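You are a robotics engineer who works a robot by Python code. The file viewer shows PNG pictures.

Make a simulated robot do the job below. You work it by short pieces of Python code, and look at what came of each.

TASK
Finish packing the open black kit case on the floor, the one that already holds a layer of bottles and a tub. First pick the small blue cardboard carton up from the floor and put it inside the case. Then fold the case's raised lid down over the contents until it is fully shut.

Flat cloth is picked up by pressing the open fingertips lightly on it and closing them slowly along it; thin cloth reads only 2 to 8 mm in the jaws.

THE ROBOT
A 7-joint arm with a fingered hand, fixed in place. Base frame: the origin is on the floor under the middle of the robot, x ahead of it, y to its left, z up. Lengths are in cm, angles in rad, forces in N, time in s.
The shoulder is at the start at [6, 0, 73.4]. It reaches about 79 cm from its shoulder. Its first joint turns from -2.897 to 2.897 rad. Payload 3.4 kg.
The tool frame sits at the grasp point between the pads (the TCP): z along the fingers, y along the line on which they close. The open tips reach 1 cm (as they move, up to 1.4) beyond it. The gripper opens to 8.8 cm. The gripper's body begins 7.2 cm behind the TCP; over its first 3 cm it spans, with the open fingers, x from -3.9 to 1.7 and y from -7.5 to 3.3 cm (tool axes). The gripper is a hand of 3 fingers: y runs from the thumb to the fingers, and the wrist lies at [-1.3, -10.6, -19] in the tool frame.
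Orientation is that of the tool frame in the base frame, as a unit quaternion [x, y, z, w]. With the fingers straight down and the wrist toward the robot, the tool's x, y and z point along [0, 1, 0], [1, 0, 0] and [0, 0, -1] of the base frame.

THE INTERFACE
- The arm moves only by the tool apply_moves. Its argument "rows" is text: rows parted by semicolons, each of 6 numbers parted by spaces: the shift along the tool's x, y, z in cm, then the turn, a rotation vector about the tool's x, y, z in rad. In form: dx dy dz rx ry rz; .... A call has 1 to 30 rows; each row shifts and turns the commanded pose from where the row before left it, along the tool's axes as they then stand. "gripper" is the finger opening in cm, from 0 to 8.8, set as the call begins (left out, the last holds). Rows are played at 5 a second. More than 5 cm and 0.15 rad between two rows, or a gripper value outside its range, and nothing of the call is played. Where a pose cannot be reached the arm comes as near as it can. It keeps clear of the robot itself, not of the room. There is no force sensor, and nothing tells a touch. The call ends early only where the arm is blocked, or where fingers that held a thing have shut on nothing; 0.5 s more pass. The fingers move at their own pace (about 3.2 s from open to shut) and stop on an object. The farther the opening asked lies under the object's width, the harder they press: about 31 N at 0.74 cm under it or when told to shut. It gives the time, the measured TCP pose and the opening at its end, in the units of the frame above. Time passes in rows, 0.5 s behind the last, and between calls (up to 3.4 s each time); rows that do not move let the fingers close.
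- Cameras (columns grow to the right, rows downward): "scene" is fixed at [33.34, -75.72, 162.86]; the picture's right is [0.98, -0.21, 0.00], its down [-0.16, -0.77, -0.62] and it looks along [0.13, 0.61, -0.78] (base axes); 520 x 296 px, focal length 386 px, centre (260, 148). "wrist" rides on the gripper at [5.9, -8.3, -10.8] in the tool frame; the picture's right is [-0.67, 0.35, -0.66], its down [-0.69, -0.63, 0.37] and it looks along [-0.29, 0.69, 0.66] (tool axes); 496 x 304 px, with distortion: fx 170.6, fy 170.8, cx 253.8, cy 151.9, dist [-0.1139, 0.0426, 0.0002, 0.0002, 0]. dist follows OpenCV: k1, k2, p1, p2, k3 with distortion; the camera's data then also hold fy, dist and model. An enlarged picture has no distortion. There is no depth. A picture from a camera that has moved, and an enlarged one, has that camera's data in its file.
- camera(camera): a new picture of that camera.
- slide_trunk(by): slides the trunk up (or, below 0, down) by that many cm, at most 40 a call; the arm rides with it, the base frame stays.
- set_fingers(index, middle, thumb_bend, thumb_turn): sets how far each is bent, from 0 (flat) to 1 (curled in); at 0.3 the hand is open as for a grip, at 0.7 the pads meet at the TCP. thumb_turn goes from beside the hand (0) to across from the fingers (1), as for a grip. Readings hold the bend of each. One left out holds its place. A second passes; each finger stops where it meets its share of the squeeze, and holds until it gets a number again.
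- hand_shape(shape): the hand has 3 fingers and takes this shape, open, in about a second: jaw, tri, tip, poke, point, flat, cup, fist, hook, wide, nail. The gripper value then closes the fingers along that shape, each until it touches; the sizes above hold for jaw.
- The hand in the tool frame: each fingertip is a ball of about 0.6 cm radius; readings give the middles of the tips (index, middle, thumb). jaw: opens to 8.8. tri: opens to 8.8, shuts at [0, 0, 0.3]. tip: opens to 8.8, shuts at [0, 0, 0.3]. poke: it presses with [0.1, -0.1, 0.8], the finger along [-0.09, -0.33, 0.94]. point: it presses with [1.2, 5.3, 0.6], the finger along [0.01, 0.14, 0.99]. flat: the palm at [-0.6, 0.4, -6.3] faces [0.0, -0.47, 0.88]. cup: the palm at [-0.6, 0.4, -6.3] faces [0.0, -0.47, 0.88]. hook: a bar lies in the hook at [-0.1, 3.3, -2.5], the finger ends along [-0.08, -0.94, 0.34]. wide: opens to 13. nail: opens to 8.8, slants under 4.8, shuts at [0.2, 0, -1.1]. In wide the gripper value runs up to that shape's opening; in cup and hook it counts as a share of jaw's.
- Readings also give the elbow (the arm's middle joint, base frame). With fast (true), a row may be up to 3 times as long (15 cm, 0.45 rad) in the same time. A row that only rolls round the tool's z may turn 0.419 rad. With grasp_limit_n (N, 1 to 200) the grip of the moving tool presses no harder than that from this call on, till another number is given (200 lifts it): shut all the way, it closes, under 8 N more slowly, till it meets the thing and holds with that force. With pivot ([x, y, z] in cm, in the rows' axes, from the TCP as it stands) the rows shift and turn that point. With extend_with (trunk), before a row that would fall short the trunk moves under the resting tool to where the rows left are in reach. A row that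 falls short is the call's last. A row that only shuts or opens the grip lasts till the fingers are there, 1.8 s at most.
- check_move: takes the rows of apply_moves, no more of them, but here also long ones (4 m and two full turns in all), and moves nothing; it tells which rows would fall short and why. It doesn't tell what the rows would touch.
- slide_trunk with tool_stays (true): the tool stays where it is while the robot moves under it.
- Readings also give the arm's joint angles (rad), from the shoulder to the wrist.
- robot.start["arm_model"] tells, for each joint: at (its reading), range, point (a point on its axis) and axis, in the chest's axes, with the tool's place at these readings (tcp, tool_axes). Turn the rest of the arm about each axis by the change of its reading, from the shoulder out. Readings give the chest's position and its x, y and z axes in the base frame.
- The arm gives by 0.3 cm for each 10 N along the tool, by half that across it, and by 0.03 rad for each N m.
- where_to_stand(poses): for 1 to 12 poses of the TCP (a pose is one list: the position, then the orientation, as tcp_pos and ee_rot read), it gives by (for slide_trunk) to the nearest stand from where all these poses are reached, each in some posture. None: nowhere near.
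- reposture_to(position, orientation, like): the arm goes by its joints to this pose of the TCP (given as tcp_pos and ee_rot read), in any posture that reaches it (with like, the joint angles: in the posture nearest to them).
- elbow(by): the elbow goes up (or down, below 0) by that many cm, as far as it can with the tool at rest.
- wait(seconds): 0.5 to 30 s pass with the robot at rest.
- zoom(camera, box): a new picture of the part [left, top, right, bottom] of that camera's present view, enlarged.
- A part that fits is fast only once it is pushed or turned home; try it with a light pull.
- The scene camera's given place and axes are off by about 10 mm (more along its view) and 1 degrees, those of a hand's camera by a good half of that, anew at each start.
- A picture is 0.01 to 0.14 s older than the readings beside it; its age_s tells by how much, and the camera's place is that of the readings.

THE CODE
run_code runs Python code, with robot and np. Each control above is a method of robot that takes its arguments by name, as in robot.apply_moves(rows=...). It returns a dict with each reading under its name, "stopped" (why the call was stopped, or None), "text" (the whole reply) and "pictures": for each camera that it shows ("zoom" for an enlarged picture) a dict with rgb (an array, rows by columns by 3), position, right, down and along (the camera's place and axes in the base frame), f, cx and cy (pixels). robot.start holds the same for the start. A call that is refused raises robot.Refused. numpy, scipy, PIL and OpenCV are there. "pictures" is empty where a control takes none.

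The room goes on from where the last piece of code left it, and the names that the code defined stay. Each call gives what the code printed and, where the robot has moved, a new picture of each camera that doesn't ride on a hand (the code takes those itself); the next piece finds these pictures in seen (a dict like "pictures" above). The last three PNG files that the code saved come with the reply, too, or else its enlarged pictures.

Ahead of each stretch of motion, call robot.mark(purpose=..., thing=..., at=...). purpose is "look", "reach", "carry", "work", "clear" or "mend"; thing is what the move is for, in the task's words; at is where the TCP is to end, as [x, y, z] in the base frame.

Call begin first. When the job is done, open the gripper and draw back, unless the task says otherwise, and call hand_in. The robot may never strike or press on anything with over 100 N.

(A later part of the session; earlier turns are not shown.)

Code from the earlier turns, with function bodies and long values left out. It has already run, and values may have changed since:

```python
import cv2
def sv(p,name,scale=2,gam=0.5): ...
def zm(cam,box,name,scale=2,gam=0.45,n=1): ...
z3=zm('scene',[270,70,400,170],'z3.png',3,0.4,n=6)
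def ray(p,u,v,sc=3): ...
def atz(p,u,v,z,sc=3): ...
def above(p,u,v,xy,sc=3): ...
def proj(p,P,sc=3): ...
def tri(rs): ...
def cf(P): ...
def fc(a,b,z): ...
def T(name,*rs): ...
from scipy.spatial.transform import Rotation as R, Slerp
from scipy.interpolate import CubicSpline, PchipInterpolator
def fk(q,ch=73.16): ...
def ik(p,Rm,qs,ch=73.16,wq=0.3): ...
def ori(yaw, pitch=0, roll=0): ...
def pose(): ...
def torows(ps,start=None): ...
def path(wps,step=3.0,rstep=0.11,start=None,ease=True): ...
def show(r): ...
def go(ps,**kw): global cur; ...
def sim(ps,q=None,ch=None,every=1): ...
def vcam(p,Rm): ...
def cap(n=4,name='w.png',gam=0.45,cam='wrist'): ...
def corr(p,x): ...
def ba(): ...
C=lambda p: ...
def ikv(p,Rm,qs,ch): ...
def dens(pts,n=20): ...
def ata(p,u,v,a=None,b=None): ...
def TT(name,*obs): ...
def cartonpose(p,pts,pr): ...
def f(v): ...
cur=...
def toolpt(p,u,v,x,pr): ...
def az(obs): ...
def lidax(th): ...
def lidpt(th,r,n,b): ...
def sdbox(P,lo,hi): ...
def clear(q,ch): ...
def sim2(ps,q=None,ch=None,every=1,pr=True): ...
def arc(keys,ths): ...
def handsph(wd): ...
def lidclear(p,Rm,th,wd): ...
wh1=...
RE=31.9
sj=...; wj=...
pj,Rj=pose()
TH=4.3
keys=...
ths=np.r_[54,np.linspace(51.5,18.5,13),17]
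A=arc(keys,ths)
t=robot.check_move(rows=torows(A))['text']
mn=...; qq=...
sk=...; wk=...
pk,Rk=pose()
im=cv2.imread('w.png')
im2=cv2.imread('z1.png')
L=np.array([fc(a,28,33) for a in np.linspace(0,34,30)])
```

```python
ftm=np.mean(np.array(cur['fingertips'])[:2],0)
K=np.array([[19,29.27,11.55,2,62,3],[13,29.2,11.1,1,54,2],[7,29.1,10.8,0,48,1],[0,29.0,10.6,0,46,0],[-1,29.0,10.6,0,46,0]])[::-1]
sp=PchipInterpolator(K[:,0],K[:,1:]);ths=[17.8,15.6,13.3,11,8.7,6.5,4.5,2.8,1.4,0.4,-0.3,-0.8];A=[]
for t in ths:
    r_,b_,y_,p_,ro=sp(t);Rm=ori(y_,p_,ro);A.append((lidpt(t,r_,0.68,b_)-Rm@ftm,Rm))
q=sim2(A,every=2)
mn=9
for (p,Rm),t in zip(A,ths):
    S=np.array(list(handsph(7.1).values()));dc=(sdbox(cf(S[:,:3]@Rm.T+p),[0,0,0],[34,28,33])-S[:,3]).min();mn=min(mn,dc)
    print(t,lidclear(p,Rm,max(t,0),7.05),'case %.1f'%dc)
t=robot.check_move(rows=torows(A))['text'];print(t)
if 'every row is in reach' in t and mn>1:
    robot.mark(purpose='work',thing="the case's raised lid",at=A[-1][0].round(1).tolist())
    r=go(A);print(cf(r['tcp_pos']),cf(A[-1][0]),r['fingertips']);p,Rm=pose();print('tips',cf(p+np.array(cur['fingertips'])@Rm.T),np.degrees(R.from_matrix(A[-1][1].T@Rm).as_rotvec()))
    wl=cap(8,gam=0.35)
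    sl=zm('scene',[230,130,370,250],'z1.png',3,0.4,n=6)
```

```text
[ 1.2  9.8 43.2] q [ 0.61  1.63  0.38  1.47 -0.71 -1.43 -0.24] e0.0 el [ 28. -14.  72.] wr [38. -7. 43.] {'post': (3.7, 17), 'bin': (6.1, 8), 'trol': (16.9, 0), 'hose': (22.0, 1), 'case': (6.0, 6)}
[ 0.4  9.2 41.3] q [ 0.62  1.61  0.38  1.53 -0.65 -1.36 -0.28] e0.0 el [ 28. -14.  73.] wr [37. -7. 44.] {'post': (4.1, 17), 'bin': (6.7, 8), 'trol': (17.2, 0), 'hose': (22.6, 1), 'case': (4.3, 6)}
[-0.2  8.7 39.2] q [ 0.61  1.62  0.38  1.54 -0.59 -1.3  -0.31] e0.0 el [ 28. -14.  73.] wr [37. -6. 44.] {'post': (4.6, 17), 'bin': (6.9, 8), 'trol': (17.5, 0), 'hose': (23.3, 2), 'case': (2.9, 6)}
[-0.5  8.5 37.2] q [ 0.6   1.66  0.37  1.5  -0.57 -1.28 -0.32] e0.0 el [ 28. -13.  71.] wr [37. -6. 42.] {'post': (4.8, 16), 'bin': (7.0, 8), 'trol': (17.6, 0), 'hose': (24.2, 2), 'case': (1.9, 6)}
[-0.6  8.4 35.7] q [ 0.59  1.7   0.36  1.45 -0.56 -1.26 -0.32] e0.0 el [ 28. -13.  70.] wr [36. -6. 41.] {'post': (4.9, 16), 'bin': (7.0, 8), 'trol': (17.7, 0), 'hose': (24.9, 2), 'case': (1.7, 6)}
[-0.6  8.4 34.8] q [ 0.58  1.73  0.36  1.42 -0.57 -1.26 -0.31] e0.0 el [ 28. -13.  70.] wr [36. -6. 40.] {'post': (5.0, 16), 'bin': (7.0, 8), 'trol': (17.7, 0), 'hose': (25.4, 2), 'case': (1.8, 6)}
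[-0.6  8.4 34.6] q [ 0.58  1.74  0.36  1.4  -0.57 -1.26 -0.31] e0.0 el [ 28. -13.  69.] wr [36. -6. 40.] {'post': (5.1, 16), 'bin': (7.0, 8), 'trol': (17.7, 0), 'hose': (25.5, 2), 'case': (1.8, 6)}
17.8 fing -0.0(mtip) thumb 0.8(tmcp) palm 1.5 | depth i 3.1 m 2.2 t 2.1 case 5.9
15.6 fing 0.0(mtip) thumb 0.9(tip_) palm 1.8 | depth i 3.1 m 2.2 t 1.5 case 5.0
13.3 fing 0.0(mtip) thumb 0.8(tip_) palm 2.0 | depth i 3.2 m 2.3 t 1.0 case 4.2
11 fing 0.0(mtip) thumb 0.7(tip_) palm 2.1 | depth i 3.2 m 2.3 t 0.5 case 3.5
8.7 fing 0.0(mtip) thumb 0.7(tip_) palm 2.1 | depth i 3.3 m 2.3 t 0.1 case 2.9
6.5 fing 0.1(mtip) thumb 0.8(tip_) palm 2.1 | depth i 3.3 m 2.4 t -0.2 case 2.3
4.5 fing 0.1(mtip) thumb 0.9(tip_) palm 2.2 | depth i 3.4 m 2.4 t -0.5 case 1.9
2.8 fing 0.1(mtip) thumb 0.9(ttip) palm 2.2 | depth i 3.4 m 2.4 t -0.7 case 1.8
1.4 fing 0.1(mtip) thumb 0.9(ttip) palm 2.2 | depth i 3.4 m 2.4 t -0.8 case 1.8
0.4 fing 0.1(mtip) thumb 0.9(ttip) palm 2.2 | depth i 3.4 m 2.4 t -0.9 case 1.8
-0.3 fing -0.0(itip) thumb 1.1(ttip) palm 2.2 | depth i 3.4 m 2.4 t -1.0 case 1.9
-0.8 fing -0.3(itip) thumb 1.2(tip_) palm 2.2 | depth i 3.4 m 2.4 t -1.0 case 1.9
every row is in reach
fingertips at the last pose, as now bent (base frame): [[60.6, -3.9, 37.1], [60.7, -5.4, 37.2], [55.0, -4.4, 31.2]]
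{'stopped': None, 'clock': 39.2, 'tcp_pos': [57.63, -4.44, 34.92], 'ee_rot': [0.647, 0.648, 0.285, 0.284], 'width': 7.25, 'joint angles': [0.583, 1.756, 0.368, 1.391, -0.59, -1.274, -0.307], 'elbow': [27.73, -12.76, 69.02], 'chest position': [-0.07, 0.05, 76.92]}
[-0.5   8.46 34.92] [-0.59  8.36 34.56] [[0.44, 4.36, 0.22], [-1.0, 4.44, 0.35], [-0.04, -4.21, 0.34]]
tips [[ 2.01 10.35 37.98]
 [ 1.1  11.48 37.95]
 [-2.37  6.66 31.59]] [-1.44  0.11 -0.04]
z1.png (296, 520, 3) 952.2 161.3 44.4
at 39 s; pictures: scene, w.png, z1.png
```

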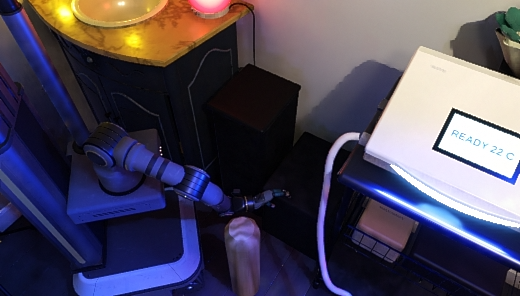

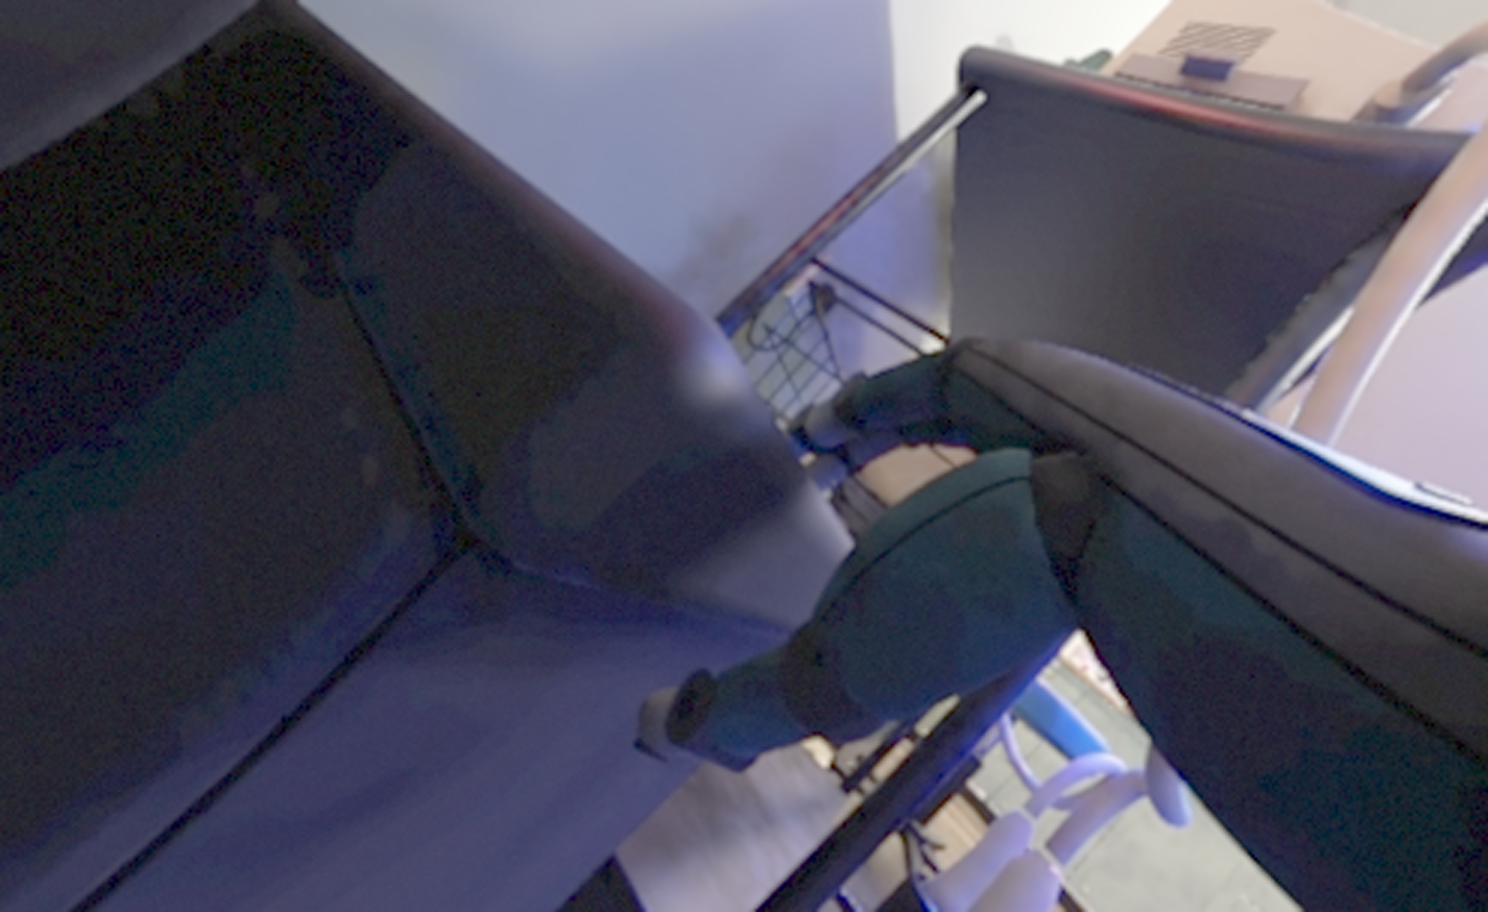

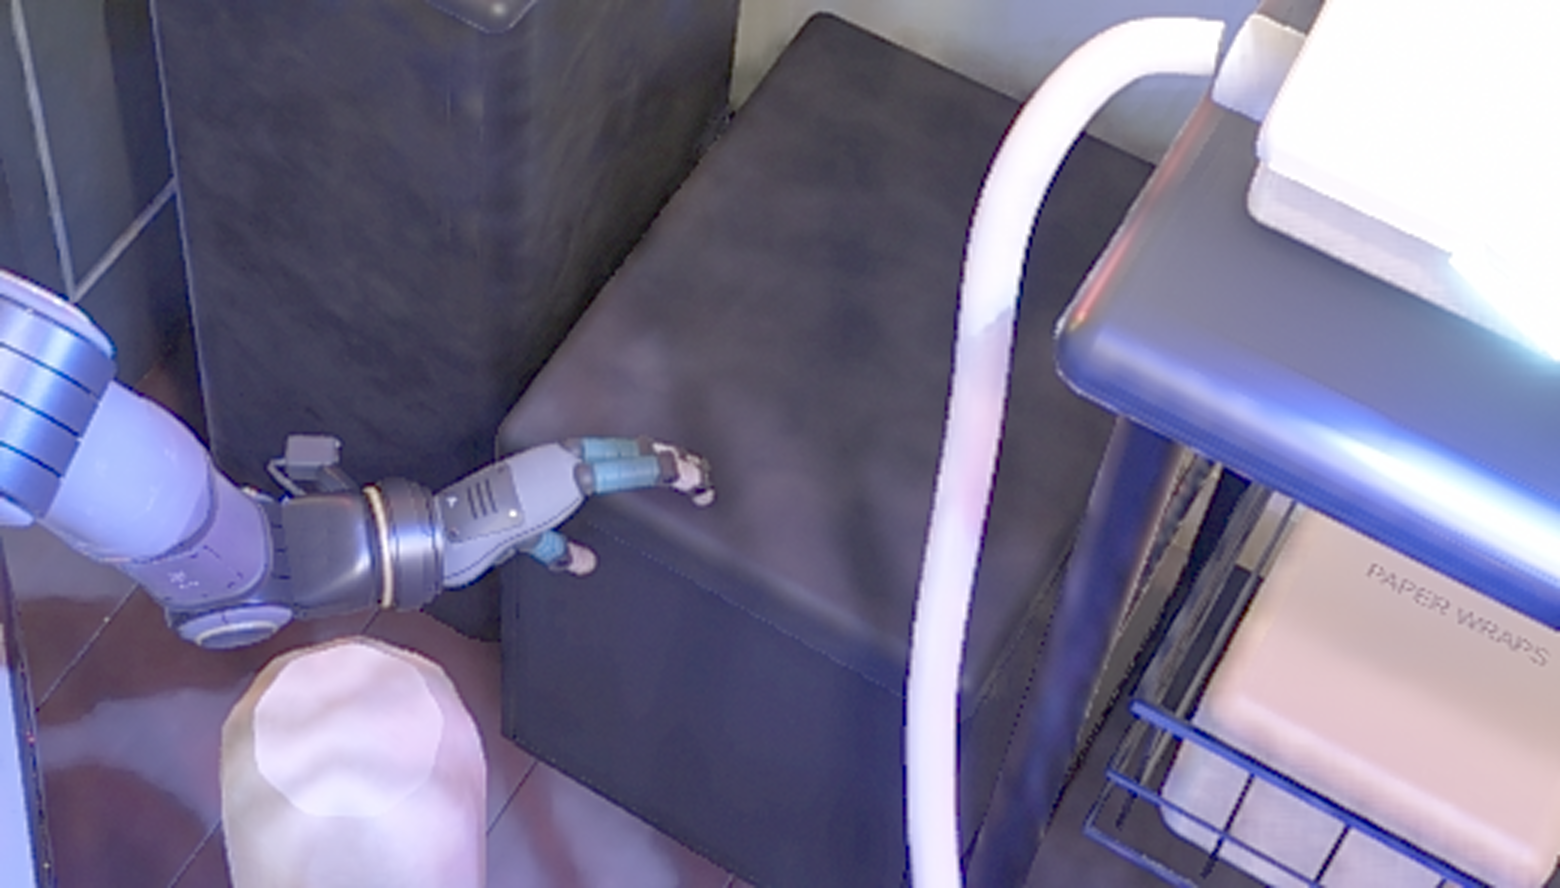

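```python
wl1=zm('wrist',[90,70,290,240],'z2.png',3,0.3,n=10)
p,Rm=pose()
ps=path([(p+[-2.6,-0.3,1.6],Rm),(p+[-7.5,0,11],Rm)],step=2.5)
q=sim2(ps,every=2)
print([lidclear(a,b,0,8) for a,b in ps[:3]])
t=robot.check_move(rows=torows(ps))['text'];print(t)
if 'every row is in reach' in t:
    robot.mark(purpose='clear',thing="the case's lid",at=ps[-1][0].round(1).tolist())
    r=go(ps,gripper=8.8)
    wm=cap(8,gam=0.35)
    sm=zm('scene',[230,130,370,250],'z1.png',3,0.4,n=6)
```

```text
z2.png (305, 496, 3) 283.4 364.2 147.0
[-1.4  7.8 35.4] q [ 0.61  1.72  0.36  1.46 -0.6  -1.31 -0.32] e0.0 el [ 27. -13.  70.] wr [35. -6. 40.] {'post': (5.1, 16), 'bin': (7.8, 8), 'trol': (18.3, 0), 'hose': (25.3, 1), 'case': (2.5, 6)}
[-3.7  5.7 38.3] q [ 0.67  1.6   0.34  1.7  -0.6  -1.4  -0.37] e0.0 el [ 27. -15.  73.] wr [32. -6. 43.] {'post': (6.0, 16), 'bin': (9.1, 1), 'trol': (20.4, 0), 'hose': (24.7, 1), 'case': (5.2, 6)}
[-5.3  4.  42.3] q [ 0.72  1.46  0.34  1.92 -0.6  -1.46 -0.41] e0.0 el [ 26. -16.  77.] wr [30. -6. 47.] {'post': (6.4, 4), 'bin': (9.0, 1), 'trol': (22.1, 0), 'hose': (24.3, 1), 'case': (8.7, 6)}
[-5.8  3.2 45.9] q [ 0.75  1.33  0.36  2.08 -0.58 -1.47 -0.43] e0.0 el [ 26. -17.  80.] wr [29. -6. 51.] {'post': (6.7, 4), 'bin': (8.9, 1), 'trol': (23.0, 0), 'hose': (24.2, 1), 'case': (11.7, 6)}
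['fing 1.0(mtip) thumb 1.7(ttip) palm 3.1 | depth i 2.8 m 1.9 t -1.9', 'fing 2.3(itip) thumb 2.6(ttip) palm 4.8 | depth i 1.5 m 0.5 t -3.3', 'fing 3.9(itip) thumb 3.6(ttip) palm 6.4 | depth i 0.5 m -0.5 t -4.3']
every row is in reach
fingertips at the last pose, as now bent (base frame): [[53.7, -4.0, 48.6], [53.7, -5.5, 48.6], [47.7, -4.4, 42.4]]
{'stopped': None, 'clock': 41.1, 'tcp_pos': [50.36, -4.44, 45.67], 'ee_rot': [0.651, 0.651, 0.277, 0.276], 'width': 8.28, 'joint angles': [0.738, 1.318, 0.361, 2.073, -0.55, -1.445, -0.419], 'elbow': [26.17, -16.49, 80.38], 'chest position': [0.03, 0.07, 76.92]}
z1.png (296, 520, 3) 952.2 161.3 44.4
at 41 s; pictures: scene, z2.png, w.png, z1.png
```

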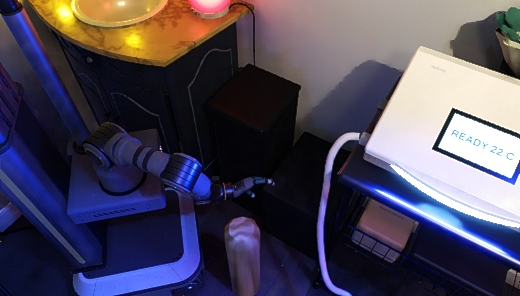

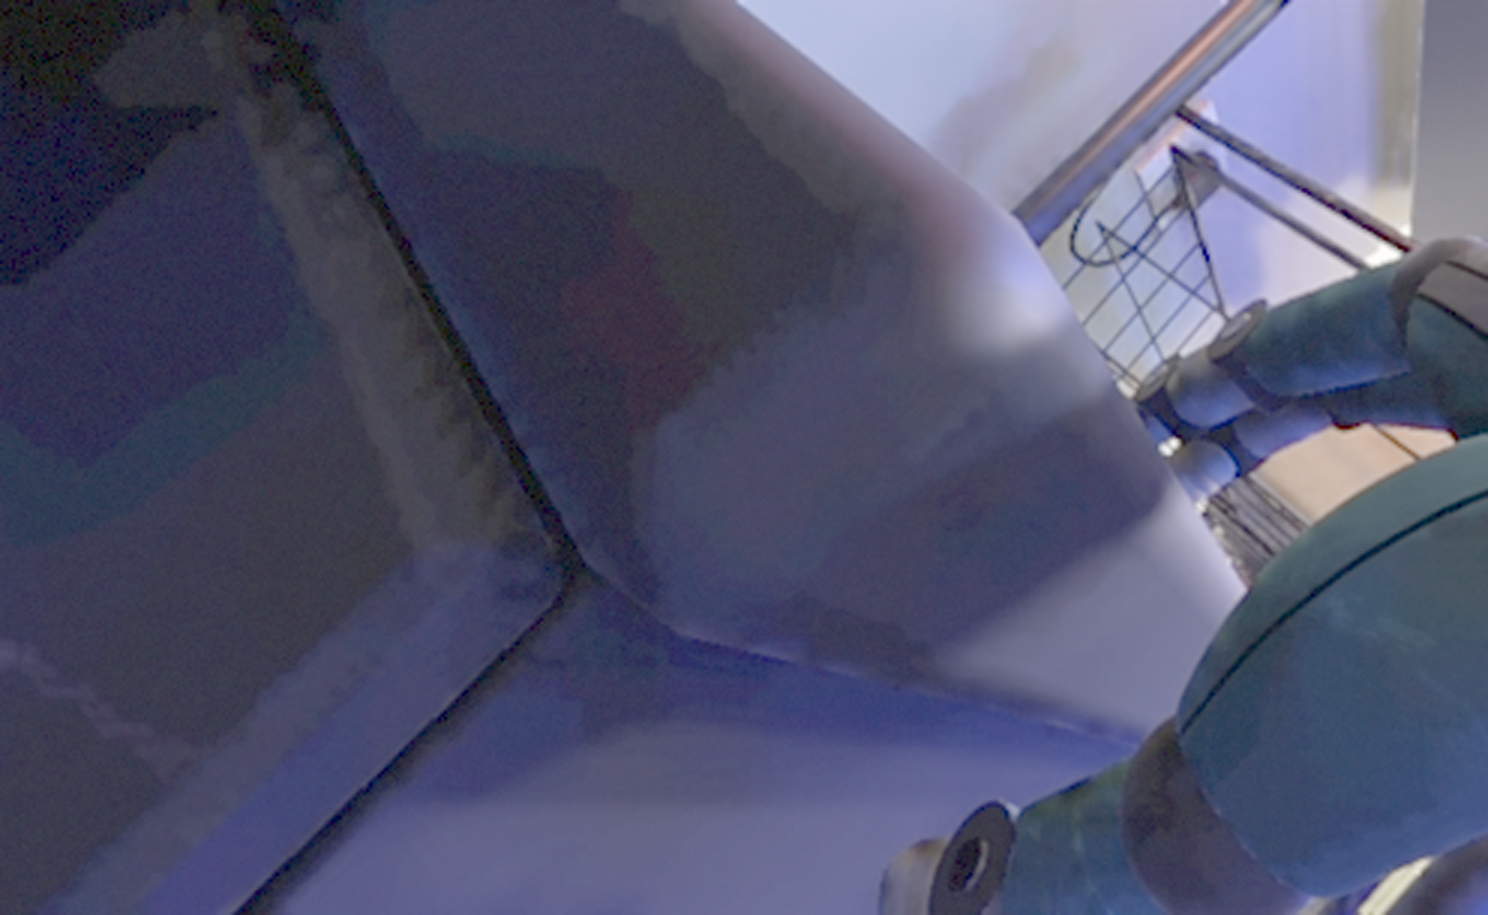

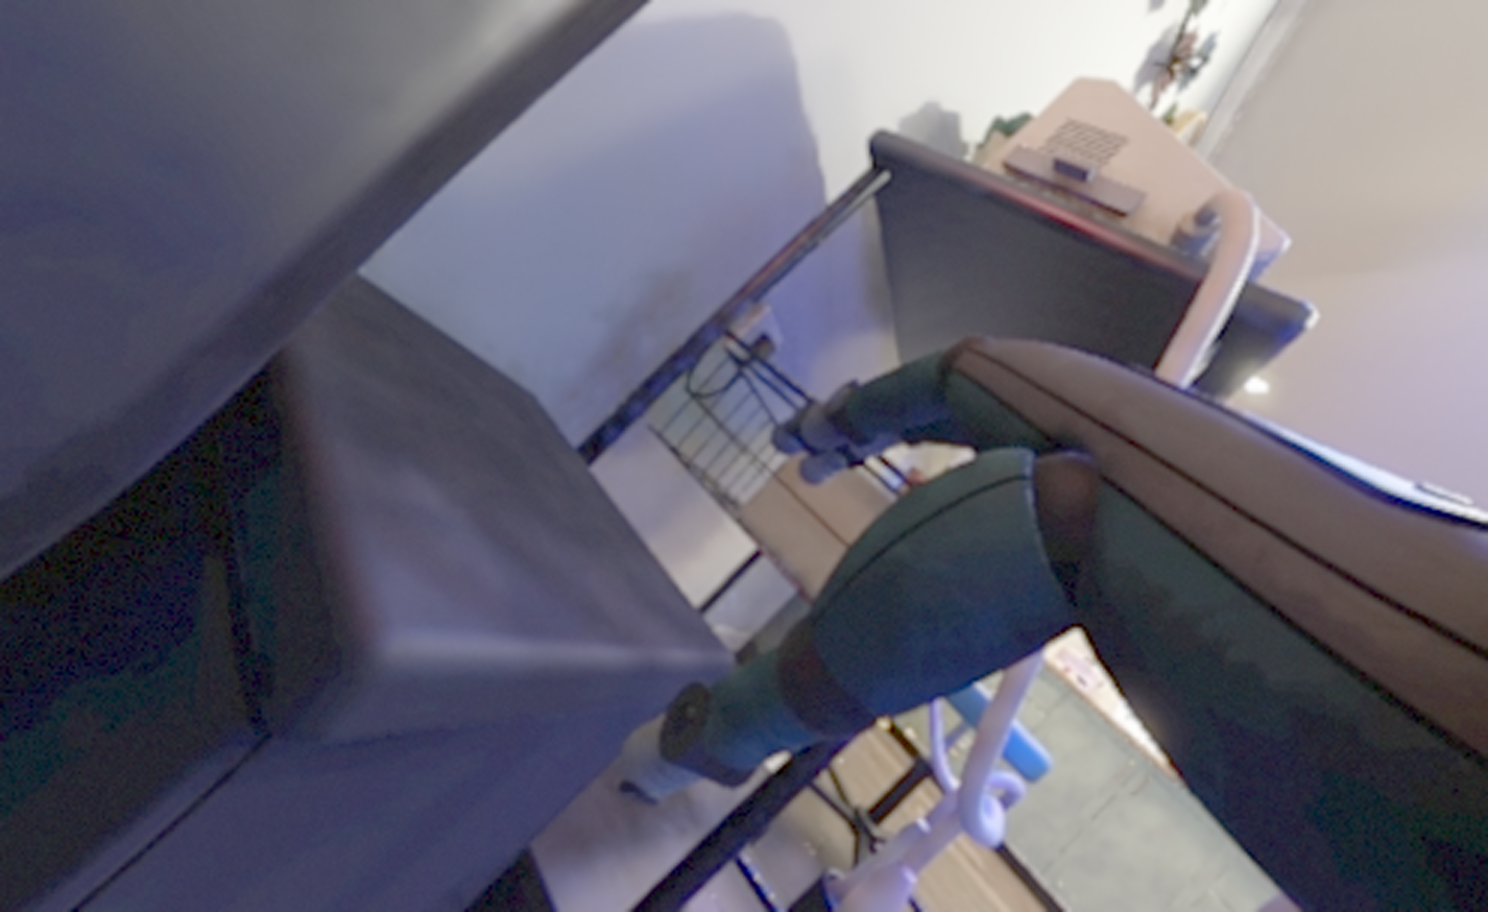

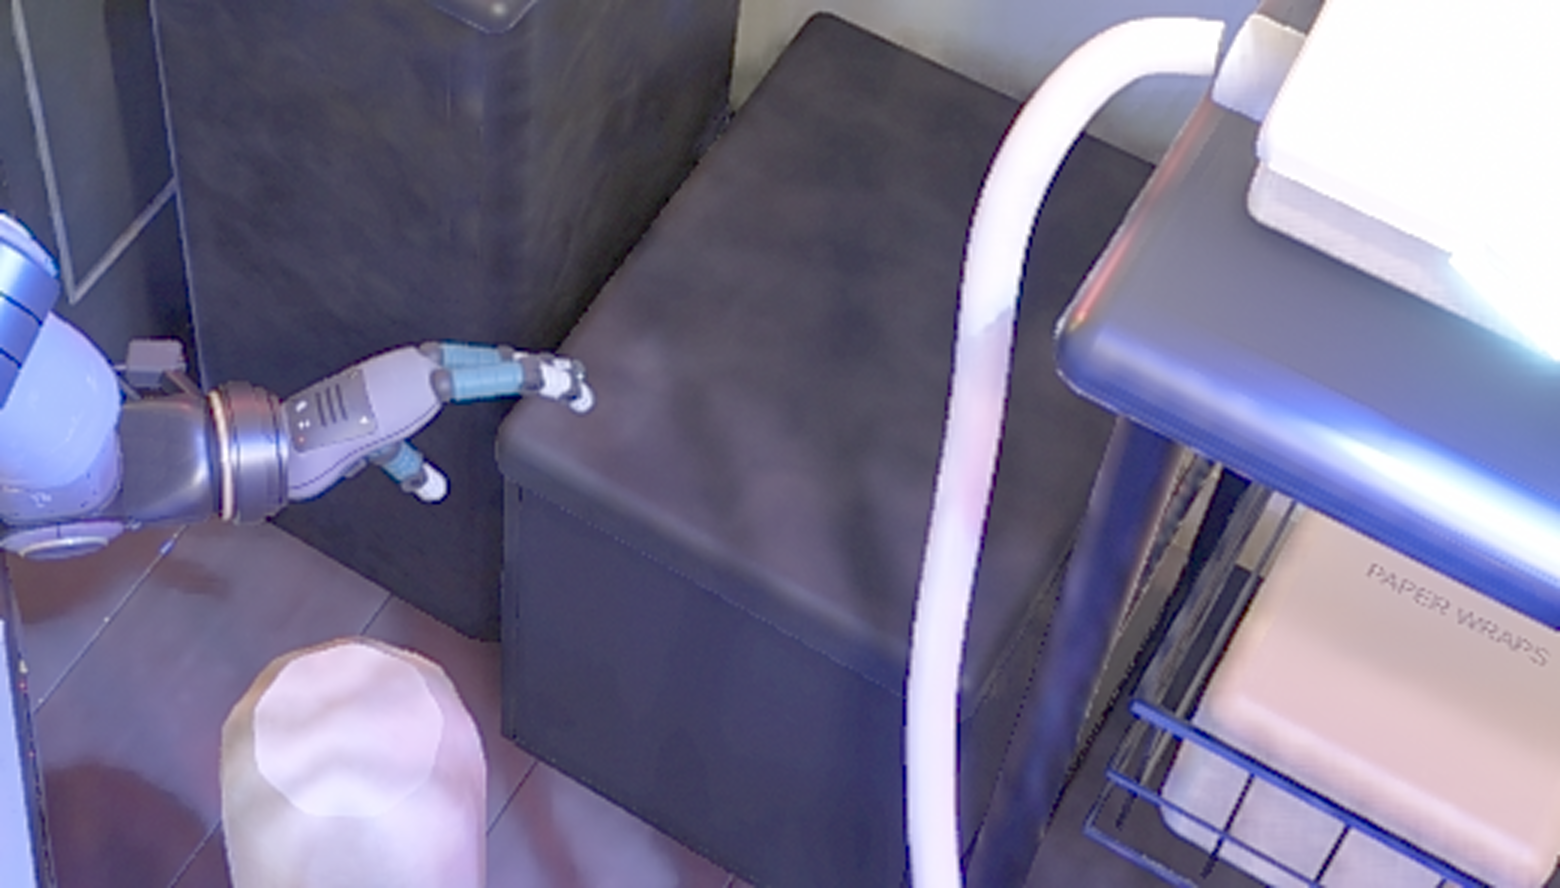

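Request:
hand_in()

```text
Handed in.
```

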